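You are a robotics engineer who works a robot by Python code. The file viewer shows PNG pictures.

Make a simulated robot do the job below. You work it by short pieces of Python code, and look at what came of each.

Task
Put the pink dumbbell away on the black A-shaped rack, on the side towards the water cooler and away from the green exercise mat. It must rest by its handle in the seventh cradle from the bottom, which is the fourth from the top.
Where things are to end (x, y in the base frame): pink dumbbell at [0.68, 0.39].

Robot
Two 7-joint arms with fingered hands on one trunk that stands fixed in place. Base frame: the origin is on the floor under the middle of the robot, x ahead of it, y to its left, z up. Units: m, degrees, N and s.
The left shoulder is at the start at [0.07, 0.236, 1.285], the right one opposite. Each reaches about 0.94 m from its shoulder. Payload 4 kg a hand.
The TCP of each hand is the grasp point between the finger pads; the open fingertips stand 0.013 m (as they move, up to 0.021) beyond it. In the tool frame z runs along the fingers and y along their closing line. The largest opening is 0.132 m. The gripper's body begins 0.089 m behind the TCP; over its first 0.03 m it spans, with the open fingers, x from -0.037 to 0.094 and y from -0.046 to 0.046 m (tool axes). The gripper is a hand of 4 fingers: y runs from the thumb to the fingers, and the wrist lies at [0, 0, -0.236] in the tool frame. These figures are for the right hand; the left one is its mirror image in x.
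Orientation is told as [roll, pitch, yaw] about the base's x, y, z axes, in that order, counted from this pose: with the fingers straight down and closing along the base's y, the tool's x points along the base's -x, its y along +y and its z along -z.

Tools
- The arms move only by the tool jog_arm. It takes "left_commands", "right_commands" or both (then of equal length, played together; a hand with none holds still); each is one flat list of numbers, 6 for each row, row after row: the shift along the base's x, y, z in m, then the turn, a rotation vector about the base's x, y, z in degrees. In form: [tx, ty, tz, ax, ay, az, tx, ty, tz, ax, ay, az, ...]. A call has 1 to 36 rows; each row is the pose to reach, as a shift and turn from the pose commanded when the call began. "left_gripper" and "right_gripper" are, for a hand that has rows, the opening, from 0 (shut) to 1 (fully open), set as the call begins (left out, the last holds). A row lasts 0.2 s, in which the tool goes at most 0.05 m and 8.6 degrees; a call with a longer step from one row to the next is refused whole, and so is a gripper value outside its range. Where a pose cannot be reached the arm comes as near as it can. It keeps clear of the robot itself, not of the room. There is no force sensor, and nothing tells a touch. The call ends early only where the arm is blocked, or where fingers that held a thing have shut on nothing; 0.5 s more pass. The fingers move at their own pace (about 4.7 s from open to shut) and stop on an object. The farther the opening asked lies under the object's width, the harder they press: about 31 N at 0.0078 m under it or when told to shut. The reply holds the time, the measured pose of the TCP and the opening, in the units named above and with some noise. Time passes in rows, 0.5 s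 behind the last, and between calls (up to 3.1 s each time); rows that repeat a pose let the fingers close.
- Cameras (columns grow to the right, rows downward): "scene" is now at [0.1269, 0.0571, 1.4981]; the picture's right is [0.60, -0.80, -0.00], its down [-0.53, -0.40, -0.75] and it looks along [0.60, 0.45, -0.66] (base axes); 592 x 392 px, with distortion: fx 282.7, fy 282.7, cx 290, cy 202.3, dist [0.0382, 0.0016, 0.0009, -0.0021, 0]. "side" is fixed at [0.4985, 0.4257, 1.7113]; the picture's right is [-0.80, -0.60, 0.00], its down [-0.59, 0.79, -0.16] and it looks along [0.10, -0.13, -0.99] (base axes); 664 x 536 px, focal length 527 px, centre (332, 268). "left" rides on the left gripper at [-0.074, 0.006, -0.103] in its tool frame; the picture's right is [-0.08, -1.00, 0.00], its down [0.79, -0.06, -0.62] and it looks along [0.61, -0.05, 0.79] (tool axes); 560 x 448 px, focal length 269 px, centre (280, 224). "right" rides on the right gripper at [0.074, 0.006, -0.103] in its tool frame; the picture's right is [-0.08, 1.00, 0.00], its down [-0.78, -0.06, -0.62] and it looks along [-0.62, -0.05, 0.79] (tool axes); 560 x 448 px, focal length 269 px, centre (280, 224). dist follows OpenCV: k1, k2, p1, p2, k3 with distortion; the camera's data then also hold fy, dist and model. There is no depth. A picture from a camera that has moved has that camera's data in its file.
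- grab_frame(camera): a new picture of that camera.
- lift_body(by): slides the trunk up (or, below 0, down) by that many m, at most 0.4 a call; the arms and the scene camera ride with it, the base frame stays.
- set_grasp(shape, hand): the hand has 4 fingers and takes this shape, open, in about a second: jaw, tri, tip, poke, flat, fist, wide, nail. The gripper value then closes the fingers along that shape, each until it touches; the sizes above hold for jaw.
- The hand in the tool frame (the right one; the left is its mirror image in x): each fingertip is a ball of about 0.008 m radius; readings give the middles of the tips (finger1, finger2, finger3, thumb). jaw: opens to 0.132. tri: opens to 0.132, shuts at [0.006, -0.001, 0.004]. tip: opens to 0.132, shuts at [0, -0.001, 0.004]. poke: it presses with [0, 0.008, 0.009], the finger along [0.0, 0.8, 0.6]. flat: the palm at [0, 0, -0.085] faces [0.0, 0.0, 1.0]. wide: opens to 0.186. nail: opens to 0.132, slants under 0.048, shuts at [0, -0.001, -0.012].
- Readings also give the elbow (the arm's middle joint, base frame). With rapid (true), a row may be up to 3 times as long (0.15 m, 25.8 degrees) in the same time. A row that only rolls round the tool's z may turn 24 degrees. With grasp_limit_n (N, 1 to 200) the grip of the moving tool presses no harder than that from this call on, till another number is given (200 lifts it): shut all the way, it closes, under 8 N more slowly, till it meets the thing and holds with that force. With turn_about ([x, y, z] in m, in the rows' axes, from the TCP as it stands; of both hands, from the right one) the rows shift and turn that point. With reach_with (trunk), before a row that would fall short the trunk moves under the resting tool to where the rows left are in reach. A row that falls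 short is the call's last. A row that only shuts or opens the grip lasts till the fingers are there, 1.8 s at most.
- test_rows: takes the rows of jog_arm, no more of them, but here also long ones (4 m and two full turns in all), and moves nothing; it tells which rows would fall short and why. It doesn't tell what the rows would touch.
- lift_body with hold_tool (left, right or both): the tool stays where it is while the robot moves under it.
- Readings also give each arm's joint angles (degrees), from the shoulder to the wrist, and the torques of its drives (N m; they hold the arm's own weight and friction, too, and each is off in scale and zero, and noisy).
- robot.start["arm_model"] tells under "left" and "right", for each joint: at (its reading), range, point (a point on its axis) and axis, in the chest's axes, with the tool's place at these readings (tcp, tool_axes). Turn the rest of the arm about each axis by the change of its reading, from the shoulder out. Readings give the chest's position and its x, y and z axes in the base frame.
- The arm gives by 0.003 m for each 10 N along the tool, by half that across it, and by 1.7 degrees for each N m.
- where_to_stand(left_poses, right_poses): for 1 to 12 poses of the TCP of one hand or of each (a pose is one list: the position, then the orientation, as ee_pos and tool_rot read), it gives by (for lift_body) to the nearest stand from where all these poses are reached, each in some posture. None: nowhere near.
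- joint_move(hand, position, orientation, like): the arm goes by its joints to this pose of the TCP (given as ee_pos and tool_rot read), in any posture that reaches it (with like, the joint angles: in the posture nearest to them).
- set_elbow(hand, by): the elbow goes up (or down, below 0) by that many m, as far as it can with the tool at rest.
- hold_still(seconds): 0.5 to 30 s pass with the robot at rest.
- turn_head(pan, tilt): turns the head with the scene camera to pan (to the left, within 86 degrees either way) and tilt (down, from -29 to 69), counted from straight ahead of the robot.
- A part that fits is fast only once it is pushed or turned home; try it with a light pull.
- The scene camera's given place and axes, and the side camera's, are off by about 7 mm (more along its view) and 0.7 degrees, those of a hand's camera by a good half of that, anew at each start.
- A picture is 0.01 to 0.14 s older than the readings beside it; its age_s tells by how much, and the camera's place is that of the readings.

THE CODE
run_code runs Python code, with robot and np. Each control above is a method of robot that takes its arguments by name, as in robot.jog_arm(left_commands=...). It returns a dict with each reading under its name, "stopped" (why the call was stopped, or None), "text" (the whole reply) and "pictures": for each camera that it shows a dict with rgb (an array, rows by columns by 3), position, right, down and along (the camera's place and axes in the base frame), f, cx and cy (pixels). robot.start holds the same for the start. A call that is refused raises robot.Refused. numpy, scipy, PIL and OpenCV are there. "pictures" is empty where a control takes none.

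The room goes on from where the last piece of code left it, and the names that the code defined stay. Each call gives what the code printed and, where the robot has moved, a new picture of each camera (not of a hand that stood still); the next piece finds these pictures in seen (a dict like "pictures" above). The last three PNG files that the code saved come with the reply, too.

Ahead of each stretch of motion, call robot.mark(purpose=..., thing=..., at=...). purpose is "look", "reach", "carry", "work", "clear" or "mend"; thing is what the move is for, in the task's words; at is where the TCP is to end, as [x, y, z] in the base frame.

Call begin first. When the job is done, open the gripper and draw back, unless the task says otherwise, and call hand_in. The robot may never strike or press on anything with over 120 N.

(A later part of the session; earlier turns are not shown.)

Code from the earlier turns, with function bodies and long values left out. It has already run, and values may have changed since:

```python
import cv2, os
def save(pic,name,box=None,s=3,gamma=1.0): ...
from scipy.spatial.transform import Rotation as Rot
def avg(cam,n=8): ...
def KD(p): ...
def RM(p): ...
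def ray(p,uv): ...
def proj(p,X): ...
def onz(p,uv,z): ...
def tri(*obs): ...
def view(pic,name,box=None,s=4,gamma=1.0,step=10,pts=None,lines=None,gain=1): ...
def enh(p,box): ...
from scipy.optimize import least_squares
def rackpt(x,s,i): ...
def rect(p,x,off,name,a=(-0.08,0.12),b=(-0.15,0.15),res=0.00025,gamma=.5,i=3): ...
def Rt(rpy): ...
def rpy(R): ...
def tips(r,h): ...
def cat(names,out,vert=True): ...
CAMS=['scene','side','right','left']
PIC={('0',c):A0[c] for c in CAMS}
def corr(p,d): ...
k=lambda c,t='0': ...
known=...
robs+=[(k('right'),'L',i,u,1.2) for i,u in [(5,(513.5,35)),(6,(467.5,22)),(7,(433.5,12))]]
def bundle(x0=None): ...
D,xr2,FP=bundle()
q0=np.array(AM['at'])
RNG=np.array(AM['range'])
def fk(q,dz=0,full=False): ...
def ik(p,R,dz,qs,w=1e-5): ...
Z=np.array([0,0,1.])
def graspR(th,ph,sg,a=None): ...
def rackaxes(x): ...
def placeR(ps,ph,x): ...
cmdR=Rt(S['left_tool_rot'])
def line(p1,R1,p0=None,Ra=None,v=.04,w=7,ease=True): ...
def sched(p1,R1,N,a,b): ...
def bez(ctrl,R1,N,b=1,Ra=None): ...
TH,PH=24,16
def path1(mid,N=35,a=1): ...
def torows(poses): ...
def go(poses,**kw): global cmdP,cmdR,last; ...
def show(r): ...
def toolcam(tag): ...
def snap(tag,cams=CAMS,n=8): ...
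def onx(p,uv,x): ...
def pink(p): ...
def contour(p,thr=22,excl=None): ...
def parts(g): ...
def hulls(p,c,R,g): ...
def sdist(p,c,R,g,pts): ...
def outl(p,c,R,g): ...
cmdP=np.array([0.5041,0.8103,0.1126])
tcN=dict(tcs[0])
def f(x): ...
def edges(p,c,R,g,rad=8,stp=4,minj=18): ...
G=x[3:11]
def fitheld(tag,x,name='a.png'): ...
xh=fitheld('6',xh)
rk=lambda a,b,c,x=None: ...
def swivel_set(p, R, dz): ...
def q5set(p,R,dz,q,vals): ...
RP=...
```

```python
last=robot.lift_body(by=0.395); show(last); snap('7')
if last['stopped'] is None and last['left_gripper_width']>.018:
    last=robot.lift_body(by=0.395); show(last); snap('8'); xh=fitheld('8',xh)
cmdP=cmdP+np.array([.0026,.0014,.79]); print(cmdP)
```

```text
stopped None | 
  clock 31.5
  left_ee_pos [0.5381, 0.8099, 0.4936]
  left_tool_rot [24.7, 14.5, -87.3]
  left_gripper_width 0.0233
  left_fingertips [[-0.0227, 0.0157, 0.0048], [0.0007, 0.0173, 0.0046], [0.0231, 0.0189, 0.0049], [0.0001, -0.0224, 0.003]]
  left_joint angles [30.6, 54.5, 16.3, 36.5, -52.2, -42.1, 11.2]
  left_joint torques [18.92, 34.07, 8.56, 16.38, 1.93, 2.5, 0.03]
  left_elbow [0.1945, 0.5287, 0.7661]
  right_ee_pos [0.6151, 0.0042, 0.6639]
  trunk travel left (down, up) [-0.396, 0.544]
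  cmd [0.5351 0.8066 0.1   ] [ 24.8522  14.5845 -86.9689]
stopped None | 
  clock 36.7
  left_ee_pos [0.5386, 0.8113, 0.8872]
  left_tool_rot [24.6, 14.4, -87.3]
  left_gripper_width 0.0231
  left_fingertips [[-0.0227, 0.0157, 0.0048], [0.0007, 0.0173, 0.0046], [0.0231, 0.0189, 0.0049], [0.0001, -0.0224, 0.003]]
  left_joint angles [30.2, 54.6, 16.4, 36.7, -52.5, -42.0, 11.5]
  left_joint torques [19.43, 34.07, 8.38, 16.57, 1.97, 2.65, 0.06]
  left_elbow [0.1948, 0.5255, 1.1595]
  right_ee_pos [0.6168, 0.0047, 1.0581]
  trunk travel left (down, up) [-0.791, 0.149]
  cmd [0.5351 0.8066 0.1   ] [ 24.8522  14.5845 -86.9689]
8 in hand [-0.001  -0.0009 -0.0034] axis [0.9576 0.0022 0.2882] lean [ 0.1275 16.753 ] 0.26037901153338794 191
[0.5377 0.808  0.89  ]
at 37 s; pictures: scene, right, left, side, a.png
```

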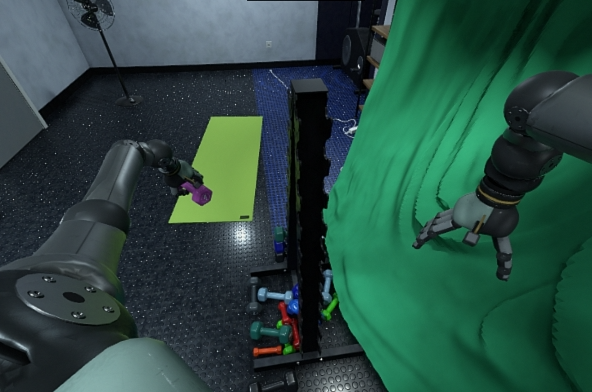

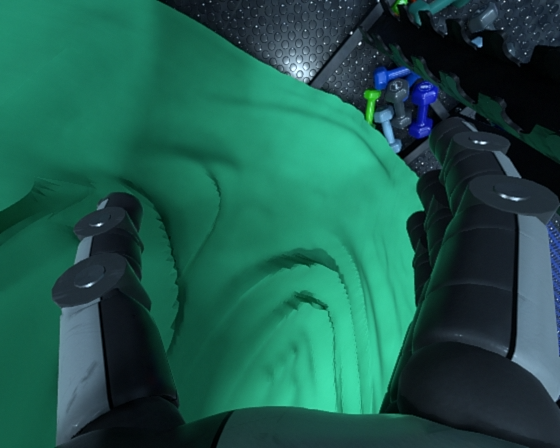

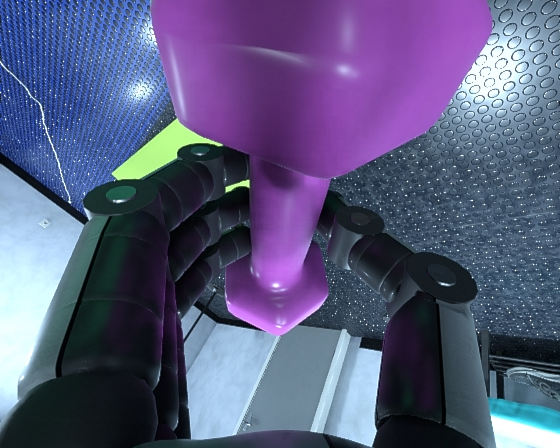

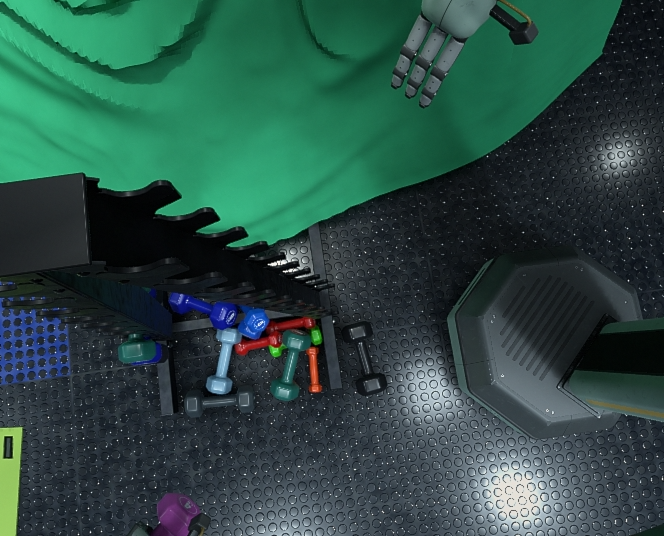

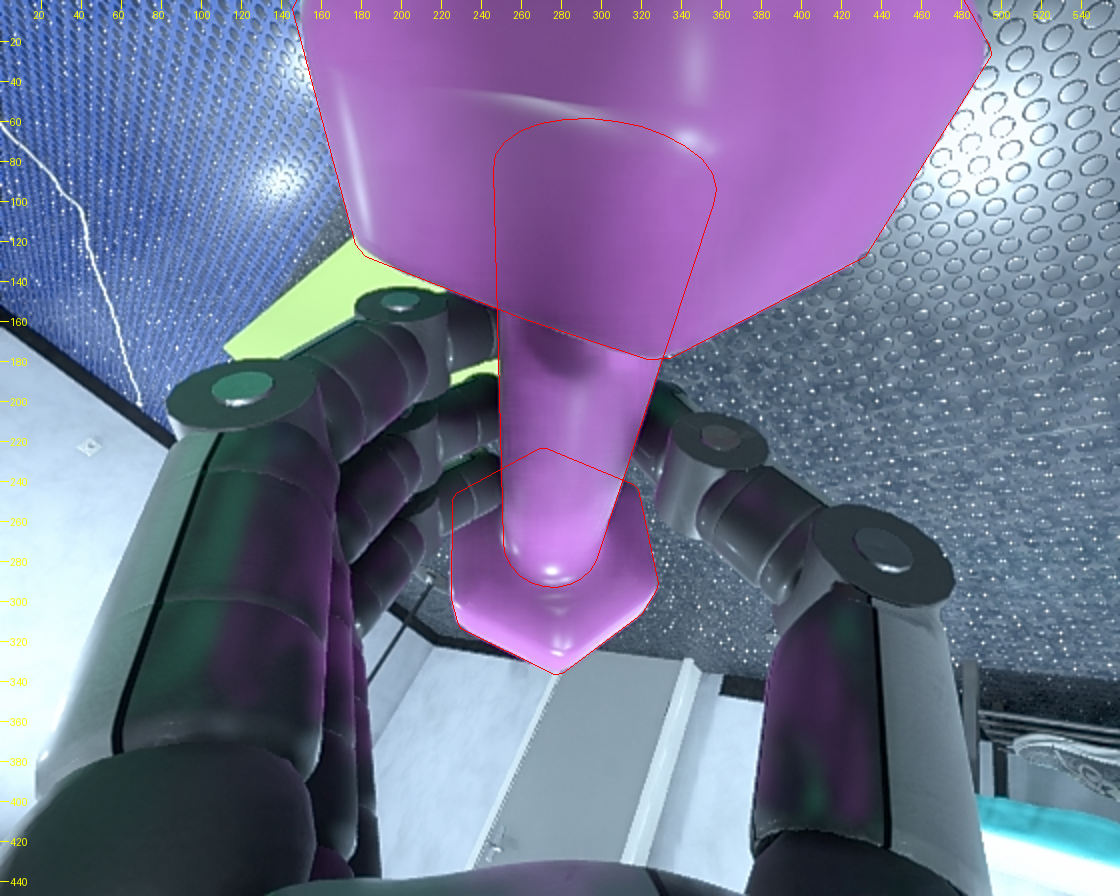

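```python
from scipy.spatial import cKDTree
prof=np.array([(-.005,-.055),(-.007,-.007),(-.004,-.001),(0,0),(.005,-.001),(.015,-.011),(.025,-.018),(.037,-.021),(.048,-.018),(.056,-.01),(.061,0),(.062,.012),(.058,.025),(.05,.033),(.016,.058)])
def dens(P_,st=.0015):
    return np.vstack([a+(b-a)*np.linspace(0,1,int(np.linalg.norm(b-a)/st)+2)[:,None] for a,b in zip(P_,P_[1:])])
def racktree(x):
    n,l=rackaxes(x); pts=[]; pr=dens(prof)
    for i in range(-2,4):
        for a,c in pr:
            aa=np.arange(a,.066+.184*c,.003)
            for b in (-.0435,-.0385,.0385,.0435): pts.append(np.c_[aa+i*x[4],np.full(len(aa),b),np.full(len(aa),c+i*x[5])])
    cc,bb=np.meshgrid(np.arange(-.3,.39,.003),np.arange(-.042,.043,.003)); pts.append(np.c_[.066+.184*cc.ravel(),bb.ravel(),cc.ravel()])
    cc,aa=np.meshgrid(np.arange(-.3,.39,.006),np.arange(0,.1,.006))
    for b in (-.0435,.0435): pts.append(np.c_[.066+.184*cc.ravel()+aa.ravel(),np.full(cc.size,b),cc.ravel()])
    return cKDTree(x[:3]+np.vstack(pts)@np.array([n,l,Z]))
TR=racktree(xr2)
def bodies(xh,op=0):
    B={}; Rd=Rot.from_rotvec(xh[3:]).as_matrix()
    B['handle']=(xh[:3]+np.linspace(-.05,.05,60)[:,None]*Rd[:,0],.0153)
    a=np.linspace(0,2*np.pi,60); hp=dens(np.array([(.049,.016),(.0535,.026),(.059,.0356),(.081,.0356),(.088,.025),(.088,0)]),.003)
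    H=np.vstack([np.c_[np.full(60,s*sg),r_*np.cos(a),r_*np.sin(a)] for s,r_ in hp for sg in (1,-1)]); B['heads']=(xh[:3]+H@Rd.T,0)
    B['tips']=(np.vstack([dens(np.array([(x_,y_+op,.005),(x_,.031+op*1.1,-.0125-op*.2)])) for x_,y_ in ((-.023,.0157),(0,.0173),(.023,.019))]),.0085)
    B['knuckles']=(np.vstack([dens(np.array([(x_,.031+op*1.1,-.0125-op*.2),(x_,.044+op*.6,-.044-op*.3),(x_,.03,-.09)])) for x_ in (-.023,0,.023)]),.0105)
    B['thumb']=(dens(np.array([(0,-.0224-op,.003),(0,-.03-op*.7,-.017),(0,-.05-op*.4,-.046),(0,-.03,-.09)])),.011)
    B['cam']=(dens(np.array([(-.03,0,-.13),(-.082,.006,-.115)])),.018); B['palm']=(dens(np.array([(0,0,-.125),(0,0,-.236)])),.047)
    return B
def clear(poses,B):
    return {k_:round(1000*(min(TR.query(p+X@R.T)[0].min() for p,R in poses)-r_),1) for k_,(X,r_) in B.items()}
B=bodies(xh)
for ps in (0,4,8):
    RP=placeR(ps,16.7,xr2)
    for a,c in [(-.025,.025),(0,.024),(.012,.019),(.023,.009),(.032,.001),(.036,-.0055)]:
        print(ps,a,c,clear([(rk(a,0,c)-RP@xh[:3],RP)],B))
    print('open',clear([(rk(.036,0,-.0055)-RP@xh[:3],RP)],bodies(xh,.012)))
RP=placeR(4,16.7,xr2)
path=bez([cmdP,rk(-.0,.33,.03),rk(-.11,.17,.03),rk(-.055,0,.028)],RP,24)
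print(clear(path,B))
print(robot.test_rows(left_commands=torows(path+[(rk(a,0,c),RP) for a,c in [(0,.023),(.042,-.008),(-.04,0)]]))['text'])
```

```text
0 -0.025 0.025 {'handle': np.float64(18.1), 'heads': np.float64(12.4), 'tips': np.float64(28.3), 'knuckles': np.float64(35.1), 'thumb': np.float64(27.9), 'cam': np.float64(109.2), 'palm': np.float64(91.7)}
0 0 0.024 {'handle': np.float64(8.6), 'heads': np.float64(8.2), 'tips': np.float64(13.4), 'knuckles': np.float64(13.0), 'thumb': np.float64(24.8), 'cam': np.float64(88.5), 'palm': np.float64(67.3)}
0 0.012 0.019 {'handle': np.float64(3.6), 'heads': np.float64(6.2), 'tips': np.float64(9.0), 'knuckles': np.float64(6.9), 'thumb': np.float64(21.6), 'cam': np.float64(77.1), 'palm': np.float64(54.4)}
0 0.023 0.009 {'handle': np.float64(-6.3), 'heads': np.float64(5.5), 'tips': np.float64(10.0), 'knuckles': np.float64(7.2), 'thumb': np.float64(18.6), 'cam': np.float64(65.3), 'palm': np.float64(41.4)}
0 0.032 0.001 {'handle': np.float64(-14.0), 'heads': np.float64(5.5), 'tips': np.float64(10.7), 'knuckles': np.float64(8.3), 'thumb': np.float64(12.9), 'cam': np.float64(56.2), 'palm': np.float64(31.3)}
0 0.036 -0.0055 {'handle': np.float64(-14.8), 'heads': np.float64(5.5), 'tips': np.float64(8.9), 'knuckles': np.float64(10.5), 'thumb': np.float64(7.8), 'cam': np.float64(52.1), 'palm': np.float64(26.9)}
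open {'handle': np.float64(-14.8), 'heads': np.float64(5.5), 'tips': np.float64(6.7), 'knuckles': np.float64(4.3), 'thumb': np.float64(5.6), 'cam': np.float64(52.1), 'palm': np.float64(26.9)}
4 -0.025 0.025 {'handle': np.float64(18.1), 'heads': np.float64(12.4), 'tips': np.float64(28.0), 'knuckles': np.float64(33.0), 'thumb': np.float64(28.4), 'cam': np.float64(110.6), 'palm': np.float64(93.5)}
4 0 0.024 {'handle': np.float64(8.6), 'heads': np.float64(8.3), 'tips': np.float64(12.4), 'knuckles': np.float64(11.3), 'thumb': np.float64(24.8), 'cam': np.float64(90.4), 'palm': np.float64(69.5)}
4 0.012 0.019 {'handle': np.float64(3.6), 'heads': np.float64(6.2), 'tips': np.float64(8.3), 'knuckles': np.float64(5.9), 'thumb': np.float64(22.2), 'cam': np.float64(79.0), 'palm': np.float64(56.6)}
4 0.023 0.009 {'handle': np.float64(-6.3), 'heads': np.float64(5.5), 'tips': np.float64(9.2), 'knuckles': np.float64(5.3), 'thumb': np.float64(19.4), 'cam': np.float64(66.7), 'palm': np.float64(43.0)}
4 0.032 0.001 {'handle': np.float64(-14.0), 'heads': np.float64(5.5), 'tips': np.float64(9.8), 'knuckles': np.float64(6.0), 'thumb': np.float64(14.4), 'cam': np.float64(57.2), 'palm': np.float64(32.3)}
4 0.036 -0.0055 {'handle': np.float64(-14.8), 'heads': np.float64(5.5), 'tips': np.float64(7.6), 'knuckles': np.float64(8.7), 'thumb': np.float64(9.3), 'cam': np.float64(52.5), 'palm': np.float64(27.2)}
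open {'handle': np.float64(-14.8), 'heads': np.float64(5.5), 'tips': np.float64(6.1), 'knuckles': np.float64(2.6), 'thumb': np.float64(7.9), 'cam': np.float64(52.5), 'palm': np.float64(27.2)}
8 -0.025 0.025 {'handle': np.float64(18.1), 'heads': np.float64(12.5), 'tips': np.float64(27.7), 'knuckles': np.float64(31.0), 'thumb': np.float64(29.0), 'cam': np.float64(111.9), 'palm': np.float64(95.3)}
8 0 0.024 {'handle': np.float64(8.6), 'heads': np.float64(8.2), 'tips': np.float64(11.4), 'knuckles': np.float64(9.8), 'thumb': np.float64(24.8), 'cam': np.float64(92.1), 'palm': np.float64(71.7)}
8 0.012 0.019 {'handle': np.float64(3.6), 'heads': np.float64(6.2), 'tips': np.float64(7.8), 'knuckles': np.float64(4.8), 'thumb': np.float64(22.9), 'cam': np.float64(80.8), 'palm': np.float64(58.7)}
8 0.023 0.009 {'handle': np.float64(-6.3), 'heads': np.float64(5.5), 'tips': np.float64(8.5), 'knuckles': np.float64(3.3), 'thumb': np.float64(20.1), 'cam': np.float64(68.4), 'palm': np.float64(44.7)}
8 0.032 0.001 {'handle': np.float64(-14.0), 'heads': np.float64(5.5), 'tips': np.float64(9.1), 'knuckles': np.float64(3.1), 'thumb': np.float64(15.8), 'cam': np.float64(58.4), 'palm': np.float64(33.6)}
8 0.036 -0.0055 {'handle': np.float64(-14.8), 'heads': np.float64(5.5), 'tips': np.float64(6.3), 'knuckles': np.float64(5.8), 'thumb': np.float64(10.8), 'cam': np.float64(53.3), 'palm': np.float64(27.9)}
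open {'handle': np.float64(-14.8), 'heads': np.float64(5.5), 'tips': np.float64(5.7), 'knuckles': np.float64(0.5), 'thumb': np.float64(10.2), 'cam': np.float64(53.3), 'palm': np.float64(27.9)}
{'handle': np.float64(45.8), 'heads': np.float64(28.9), 'tips': np.float64(52.6), 'knuckles': np.float64(64.5), 'thumb': np.float64(46.5), 'cam': np.float64(139.2), 'palm': np.float64(126.0)}
left hand would fall short: row 24 (row 24: the arm would meet the robot's body; short by 0.014 m and 2.0 degrees; another posture of the arm reaches the last pose; with reach_with the robot looks for a place from which the rows are in reach)
left fingertips at the last pose, as now bent (base frame): [[0.66, 0.339, 0.865], [0.64, 0.35, 0.869], [0.619, 0.36, 0.87], [0.637, 0.346, 0.829]]
at 37 s; pictures: scene, side
```

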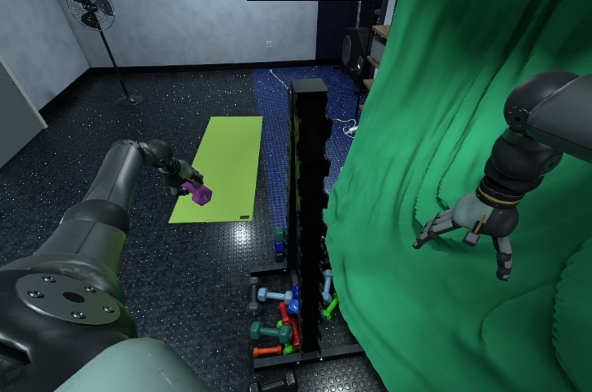

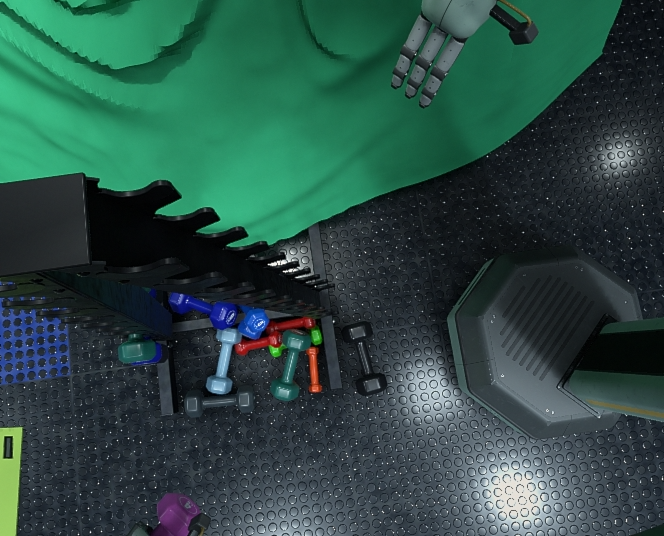

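```python
def racktree(x):
    n,l=rackaxes(x); pts=[]; pr=dens(prof)
    poly=np.vstack([prof,(.066+.184*.058,.058),(.066-.184*.055,-.055)]).astype(np.float32)
    ins=np.array([(a,c) for a in np.arange(-.01,.08,.003) for c in np.arange(-.055,.058,.003) if cv2.pointPolygonTest(poly*1000,(a*1000,c*1000),False)>0])
    pr=np.vstack([pr,ins])
    for i in range(-2,4):
        for b in (-.0435,-.0385,.0385,.0435): pts.append(np.c_[pr[:,0]+i*x[4],np.full(len(pr),b),pr[:,1]+i*x[5]])
    cc,bb=np.meshgrid(np.arange(-.3,.39,.003),np.arange(-.042,.043,.003)); pts.append(np.c_[.066+.184*cc.ravel(),bb.ravel(),cc.ravel()])
    cc,aa=np.meshgrid(np.arange(-.3,.39,.006),np.arange(0,.1,.006))
    for b in (-.0435,.0435): pts.append(np.c_[.066+.184*cc.ravel()+aa.ravel(),np.full(cc.size,b),cc.ravel()])
    return cKDTree(x[:3]+np.vstack(pts)@np.array([n,l,Z]))
def clear(poses,B):
    return {k_:round(float(1000*(min(TR.query(p+X@R.T)[0].min() for p,R in poses)-r_)),1) for k_,(X,r_) in B.items()}
TR=racktree(xr2)
tst=lambda P_:robot.test_rows(left_commands=torows(P_))['text'].split('\n')[0][:230]
for ps in (0,4):
  RP=placeR(ps,16.7,xr2)
  for b in (.7,1,1.5):
    for a in (-.04,-.055,-.07):
        path=bez([cmdP,rk(-.0,.33,.03),rk(-.10,.17,.03),rk(a,0,.028)],RP,24,b)
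        print(ps,b,a,tst(path+[(rk(a,0,c),RP) for a,c in [(0,.023),(.042,-.008),(-.04,0)]]))
```

```text
0 0.7 -0.04 every row is in reach
0 0.7 -0.055 left hand would fall short: row 23, 24 (row 23: the arm would meet the robot's body; short by 0.011 m and 1.0 degrees; another posture of the arm reaches the last pose; with reach_with the robot looks for a place from which the ro
0 0.7 -0.07 left hand would fall short: row 22, 23, 24, 25 (row 22: the arm would meet the robot's body; short by 0.006 m and 1.0 degrees; another posture of the arm reaches the last pose; with reach_with the robot looks for a place from whic
0 1 -0.04 every row is in reach
0 1 -0.055 left hand would fall short: row 23, 24 (row 23: the arm would meet the robot's body; short by 0.007 m and 1.0 degrees; another posture of the arm reaches the last pose; with reach_with the robot looks for a place from which the ro
0 1 -0.07 left hand would fall short: row 22, 23, 24, 25 (row 22: the arm would meet the robot's body; short by 0.007 m and 1.0 degrees; another posture of the arm reaches the last pose; with reach_with the robot looks for a place from whic
0 1.5 -0.04 every row is in reach
0 1.5 -0.055 every row is in reach
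0 1.5 -0.07 every row is in reach
4 0.7 -0.04 every row is in reach
4 0.7 -0.055 left hand would fall short: row 23, 24 (row 23: the arm would meet the robot's body; short by 0.005 m and 0.0 degrees; another posture of the arm reaches the last pose; with reach_with the robot looks for a place from which the ro
4 0.7 -0.07 left hand would fall short: row 22, 23, 24 (row 22: the arm would meet the robot's body; short by 0.006 m and 1.0 degrees; another posture of the arm reaches the last pose; with reach_with the robot looks for a place from which th
4 1 -0.04 every row is in reach
4 1 -0.055 left hand would fall short: row 24 (row 24: the arm would meet the robot's body; short by 0.012 m and 2.0 degrees; another posture of the arm reaches the last pose; with reach_with the robot looks for a place from which the rows a
4 1 -0.07 left hand would fall short: row 23, 24 (row 23: the arm would meet the robot's body; short by 0.013 m and 2.0 degrees; another posture of the arm reaches the last pose; with reach_with the robot looks for a place from which the ro
4 1.5 -0.04 every row is in reach
4 1.5 -0.055 every row is in reach
4 1.5 -0.07 every row is in reach
at 37 s; pictures: scene, side
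```

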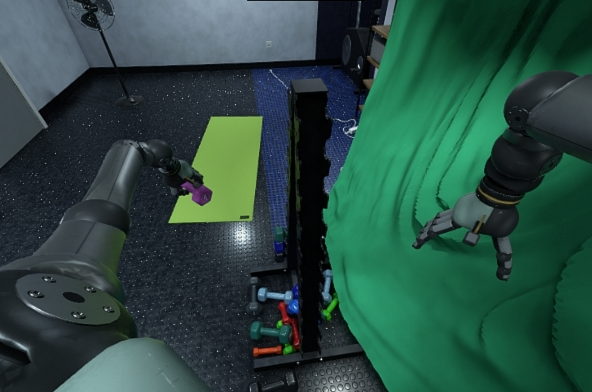

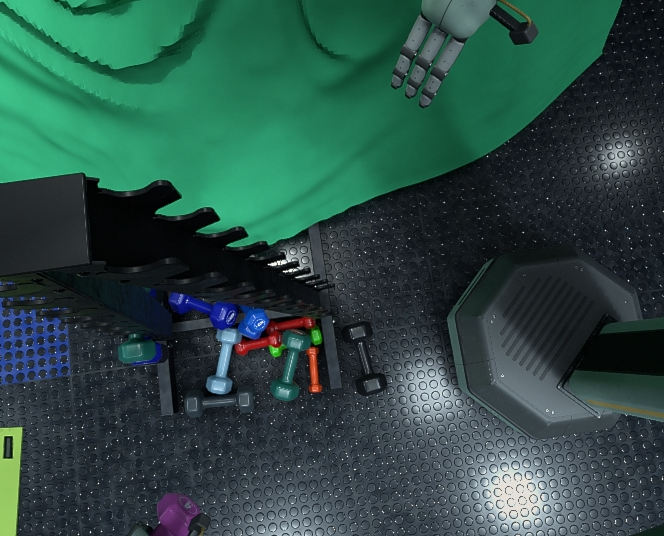

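```python
RP=placeR(1,16.7,xr2)
path=bez([cmdP,rk(-.0,.33,.03),rk(-.11,.17,.03),rk(-.055,0,.028)],RP,26,1.6)
def steps(P_):
    Q=[(cmdP,cmdR)]+P_
    return max(np.linalg.norm(a[0]-b[0]) for a,b in zip(Q,Q[1:])),max(np.degrees(Rot.from_matrix(a[1]@b[1].T).magnitude()) for a,b in zip(Q,Q[1:]))
cl=clear(path,B); t=tst(path+[(rk(a,0,c),RP) for a,c in [(0,.023),(.042,-.008),(-.06,0)]]); print(cl,steps(path),t)
if t.startswith('every') and min(cl.values())>20:
    robot.mark(purpose='carry',thing='pink dumbbell',at=[float(v) for v in rk(.036,0,-.0055)-RP@xh[:3]])
    go(path); snap('9'); xh=fitheld('9',xh)
```

```text
{'handle': 45.6, 'heads': 28.8, 'tips': 53.5, 'knuckles': 66.1, 'thumb': 45.9, 'cam': 138.6, 'palm': 124.8} (np.float64(0.02543701980286632), np.float64(4.660517489912546)) every row is in reach
stopped None | 
  clock 45.4
  left_ee_pos [0.6274, 0.3336, 0.8792]
  left_tool_rot [89.0, 0.2, -28.1]
  left_gripper_width 0.0254
  left_fingertips [[-0.0241, 0.0104, 0.0022], [0.0003, 0.0138, 0.0029], [0.0225, 0.0153, 0.0036], [0.0005, -0.025, 0.0036]]
  left_joint angles [60.8, 17.5, -127.6, 62.9, 39.5, -114.6, 104.8]
  left_joint torques [27.89, 1.46, 6.86, -6.17, 0.22, -1.96, -0.01]
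  left_elbow [0.3536, 0.3152, 1.1319]
  right_ee_pos [0.6175, 0.0056, 1.0576]
  trunk travel left (down, up) [-0.791, 0.149]
  cmd [0.6271 0.3338 0.8794] [ 89.0422   0.2873 -27.9098]
9 in hand [-0.0008 -0.0051 -0.0053] axis [0.9413 0.0333 0.3359] lean [ 1.9098 19.6301] 0.38431690061509016 100
at 45 s; pictures: scene, left, side, a.png
```

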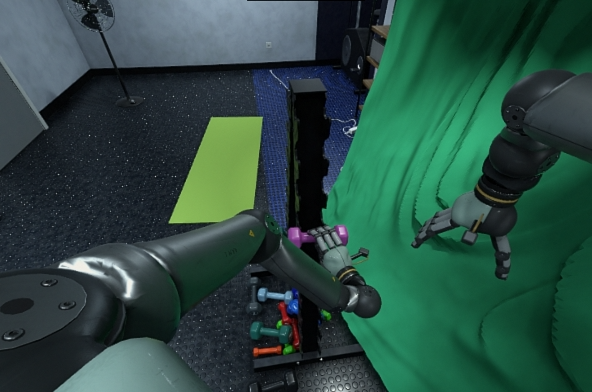

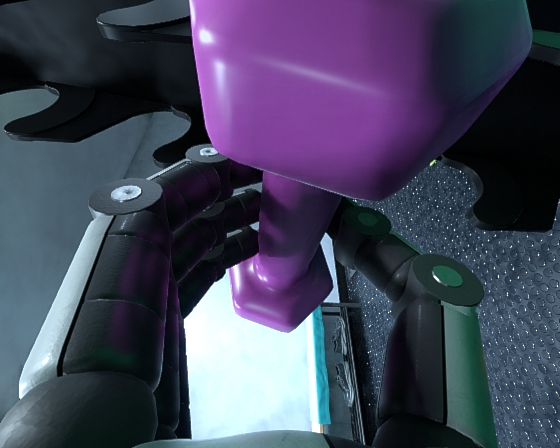

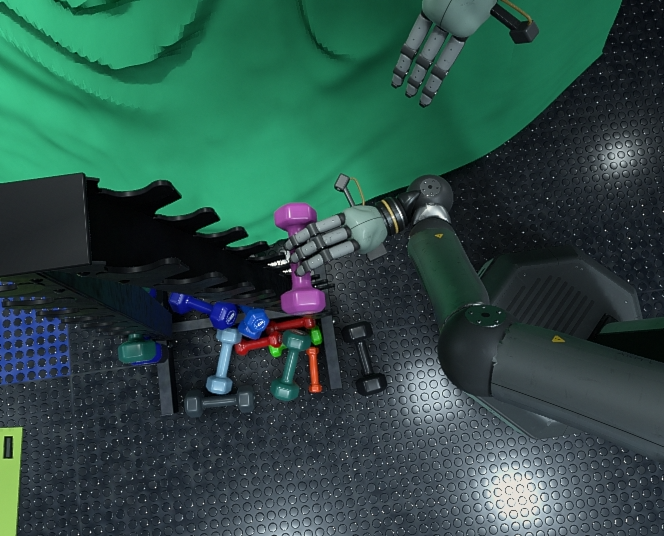

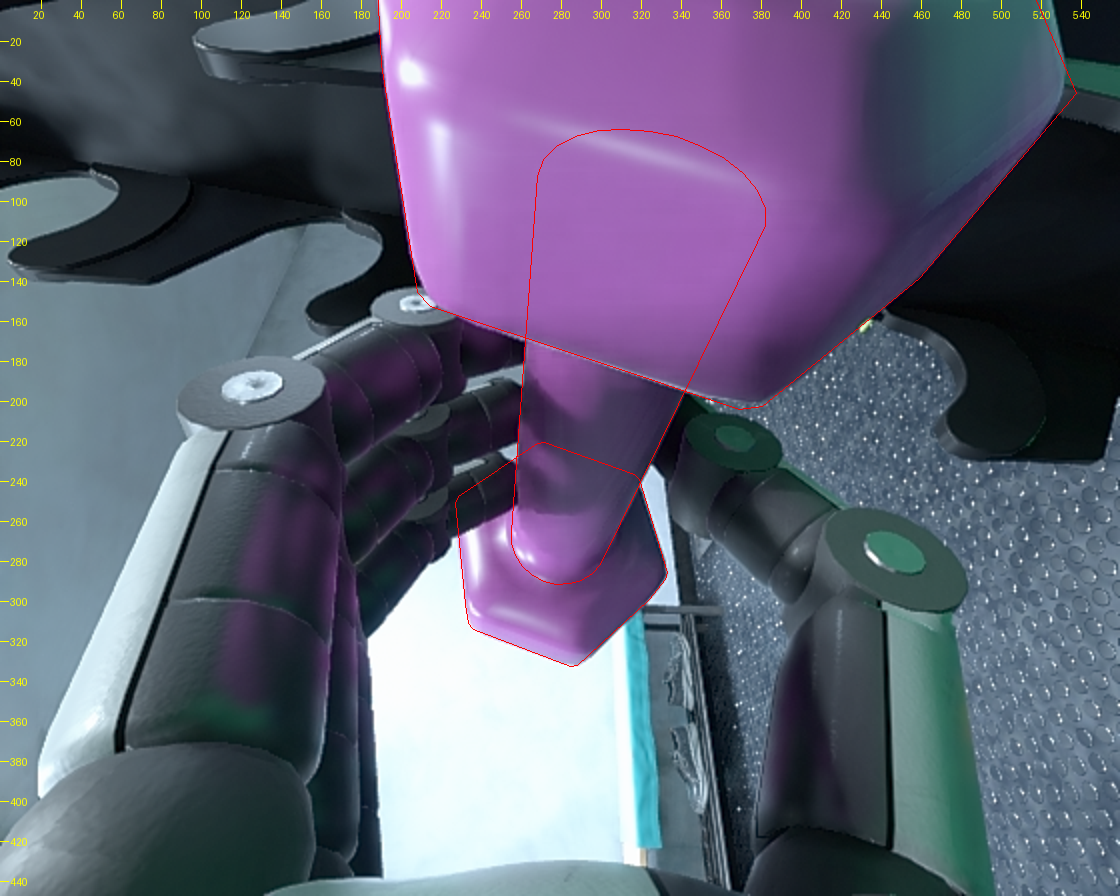

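```python
def racklines(p,x,bs=(-.0435,.0385),I=range(-2,4)):
    n,l=rackaxes(x); pr=np.vstack([dens(prof,.003)+[i*x[4],i*x[5]] for i in I])
    return [proj(p,x[:3]+pr[:,:1]*n+pr[:,1:]*Z+b*l) for b in bs]
def toolpose(tag):
    p=corr(PIC[(tag,'left')],D['left']); R=RM(p).T@RM(tcN); U,_,V=np.linalg.svd(R); R=U@V
    return p['position']-R@tcN['position'],R
def held(tag,xh):
    p,R=toolpose(tag); return p+R@xh[:3],R@Rot.from_rotvec(xh[3:]).as_matrix()
C9={c:corr(PIC[('9',c)],D[c]) for c in CAMS}; cH,RH=held('9',xh)
view(C9['left'],'a.png',(0,0,560,260),3,0.45,step=20,lines=racklines(C9['left'],xr2,I=range(-1,3)))
view(C9['side'],'b.png',(200,190,350,325),9,0.55,lines=racklines(C9['side'],xr2,(-.0435,.0385),range(-1,2))+outl(C9['side'],cH,RH,G))
view(C9['scene'],'c.png',(275,175,365,265),12,0.55,lines=racklines(C9['scene'],xr2,(-.0435,.041),range(-1,2))+outl(C9['scene'],cH,RH,G))
```

```text
at 45 s; pictures: a.png, b.png, c.png
```

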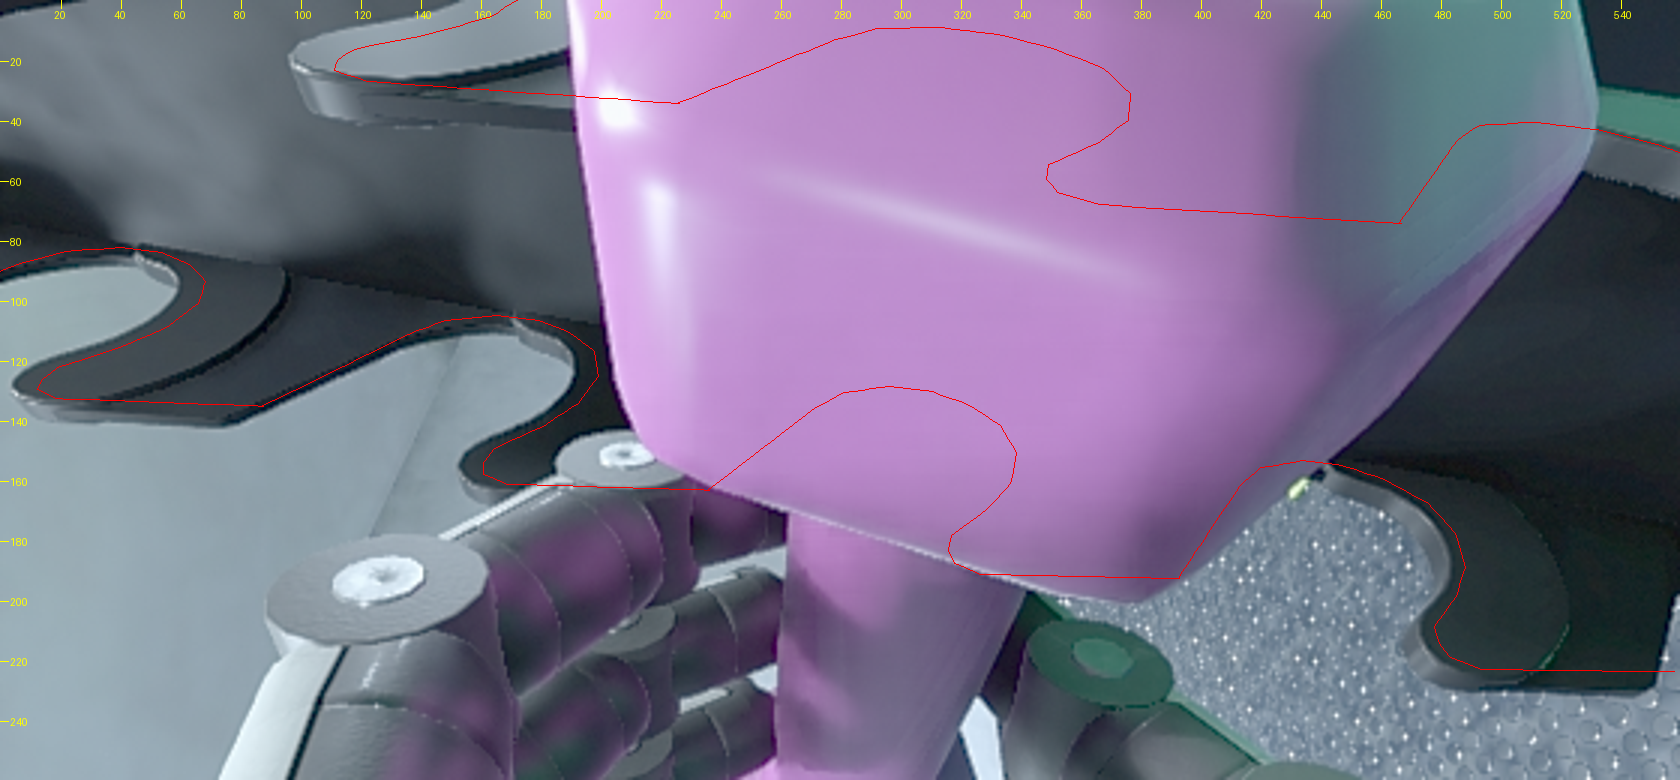

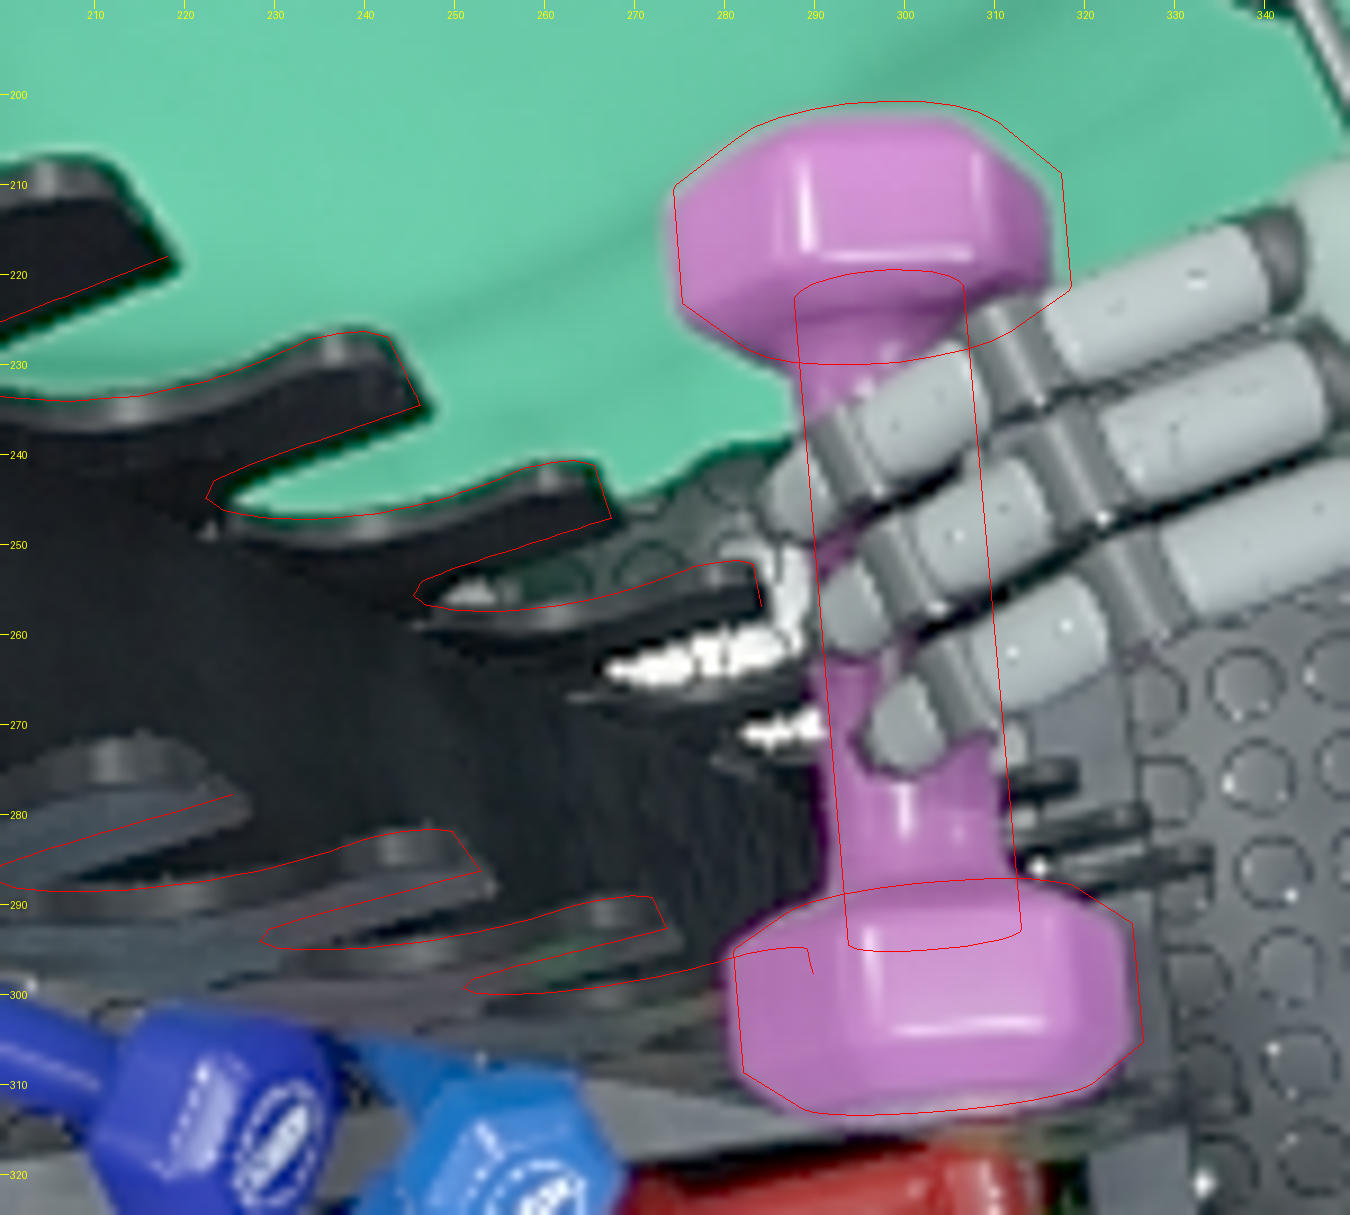

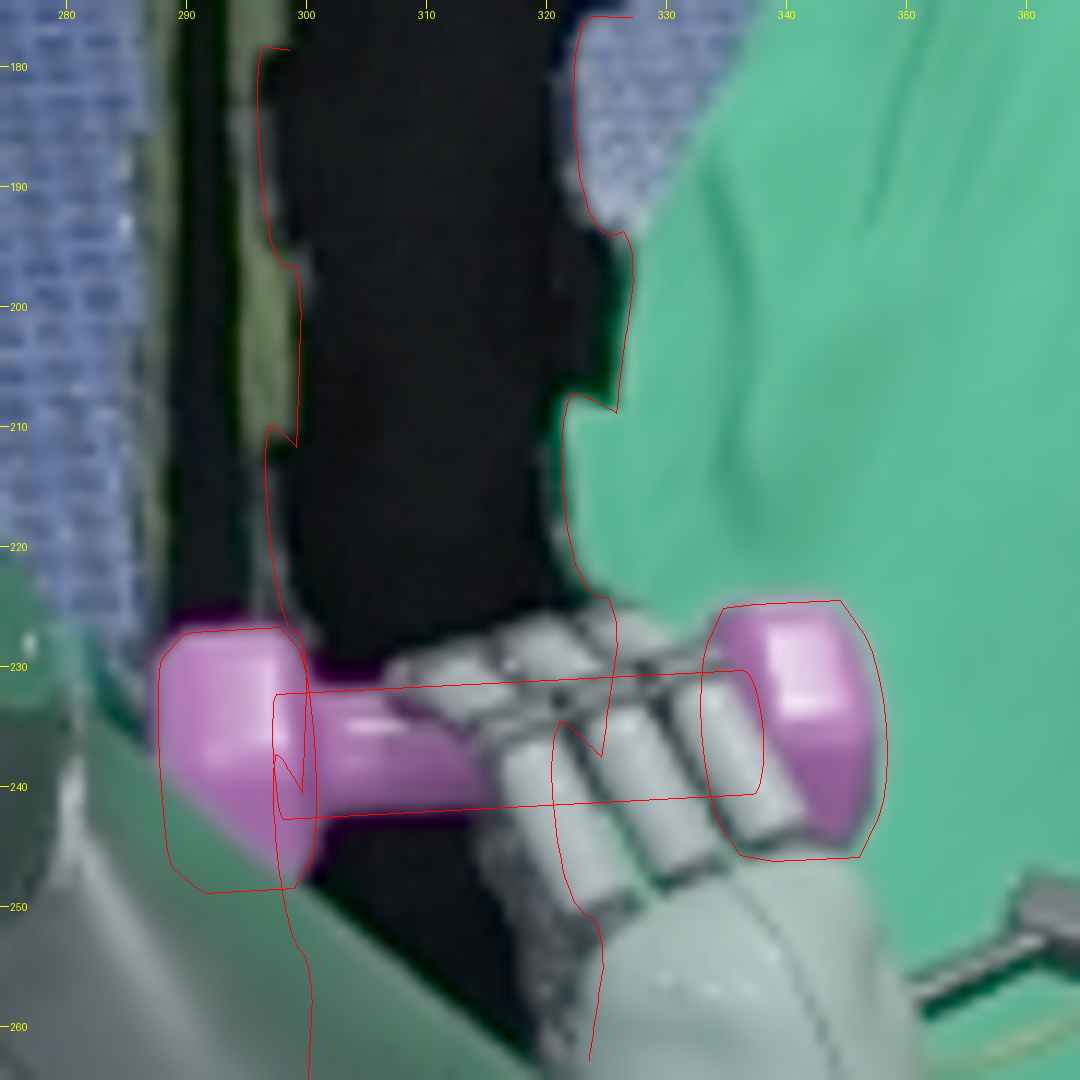

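```python
def addknown(tag,xh):
    cH,RH=held(tag,xh)
    for c in ('side','scene'):
        p=corr(PIC[(tag,c)],D[c]); ct=edges(p,cH,RH,G,4,1.5,12)
        r=least_squares(lambda o:sdist(p,cH,RH,G,ct-o[:2])-o[2],[0,0,0],loss='soft_l1',f_scale=.4); print(c,r.x,len(ct))
        known.append(((tag,c),cH,proj(p,cH)[0]+r.x[:2],.4))
addknown('9',xh)
robs+=[(k('left','9'),s,i,u,1.5) for s,i,u in [('L',1,(8,130.5)),('L',2,(154.5,158)),('L',4,(470,212)),('R',2,(100,27))]]
D_old=dict(D); tc_old=dict(tcN)
D,xr3,FP=bundle()
tcs=[toolcam(t) for t in '3456789']
for a in ('position','right','down','along'): tcN[a]=np.mean([t[a] for t in tcs],0)
print(tcN['position'],tc_old['position'])
xh=fitheld('9',xh)
C9={c:corr(PIC[('9',c)],D[c]) for c in CAMS}; cH,RH=held('9',xh)
n,l=rackaxes(xr3); M=np.array([n,l,Z]); print('dumbbell in rack axes',M@(cH-xr3[:3]),M@RH[:,0])
view(C9['left'],'a.png',(0,0,560,260),3,0.45,step=20,lines=racklines(C9['left'],xr3,I=range(-1,3)))
view(C9['side'],'b.png',(140,170,350,325),7,0.55,lines=racklines(C9['side'],xr3,(-.0435,.0385),range(-1,4))+outl(C9['side'],cH,RH,G))
rect(C9['left'],xr3,.0385,'c1.png',i=2,a=(-.04,.12),b=(-.05,.16));rect(C9['left'],xr3,.0385,'c2.png',i=4,a=(-.04,.12),b=(-.07,.14)); cat(['c1.png','c2.png'],'c.png',False)
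```

```text
side [-1.1837  0.8928 -0.2898] 169
scene [-0.1496 -0.3441 -0.3166] 71
rms 0.5222353392807356 2.151652619014737
[[ 0.002   0.0024  0.0017 -0.0111 -0.0022  0.0016]
 [ 0.0008 -0.0013  0.0029 -0.0005  0.0113 -0.0036]
 [ 0.0021  0.0047  0.0022 -0.008   0.0013  0.0083]
 [ 0.0024  0.0024  0.0019 -0.0045 -0.0027  0.0056]]
rack [0.6641 0.3713 0.8554 0.7933 0.0206 0.1121 0.0813] 45.450553929230836 [0.0007 0.0006 0.0014 0.0054 0.0003 0.0005 0.0004]
[-0.0721  0.0041 -0.1038] [-0.0731  0.0064 -0.1024]
9 in hand [ 0.0003 -0.0071 -0.0065] axis [0.9413 0.0381 0.3354] lean [ 2.1836 19.5961] 0.4094480451000777 100
dumbbell in rack axes [-0.0601 -0.0009  0.0166] [0.0555 0.9978 0.0358]
at 45 s; pictures: a.png, b.png, c.png
```

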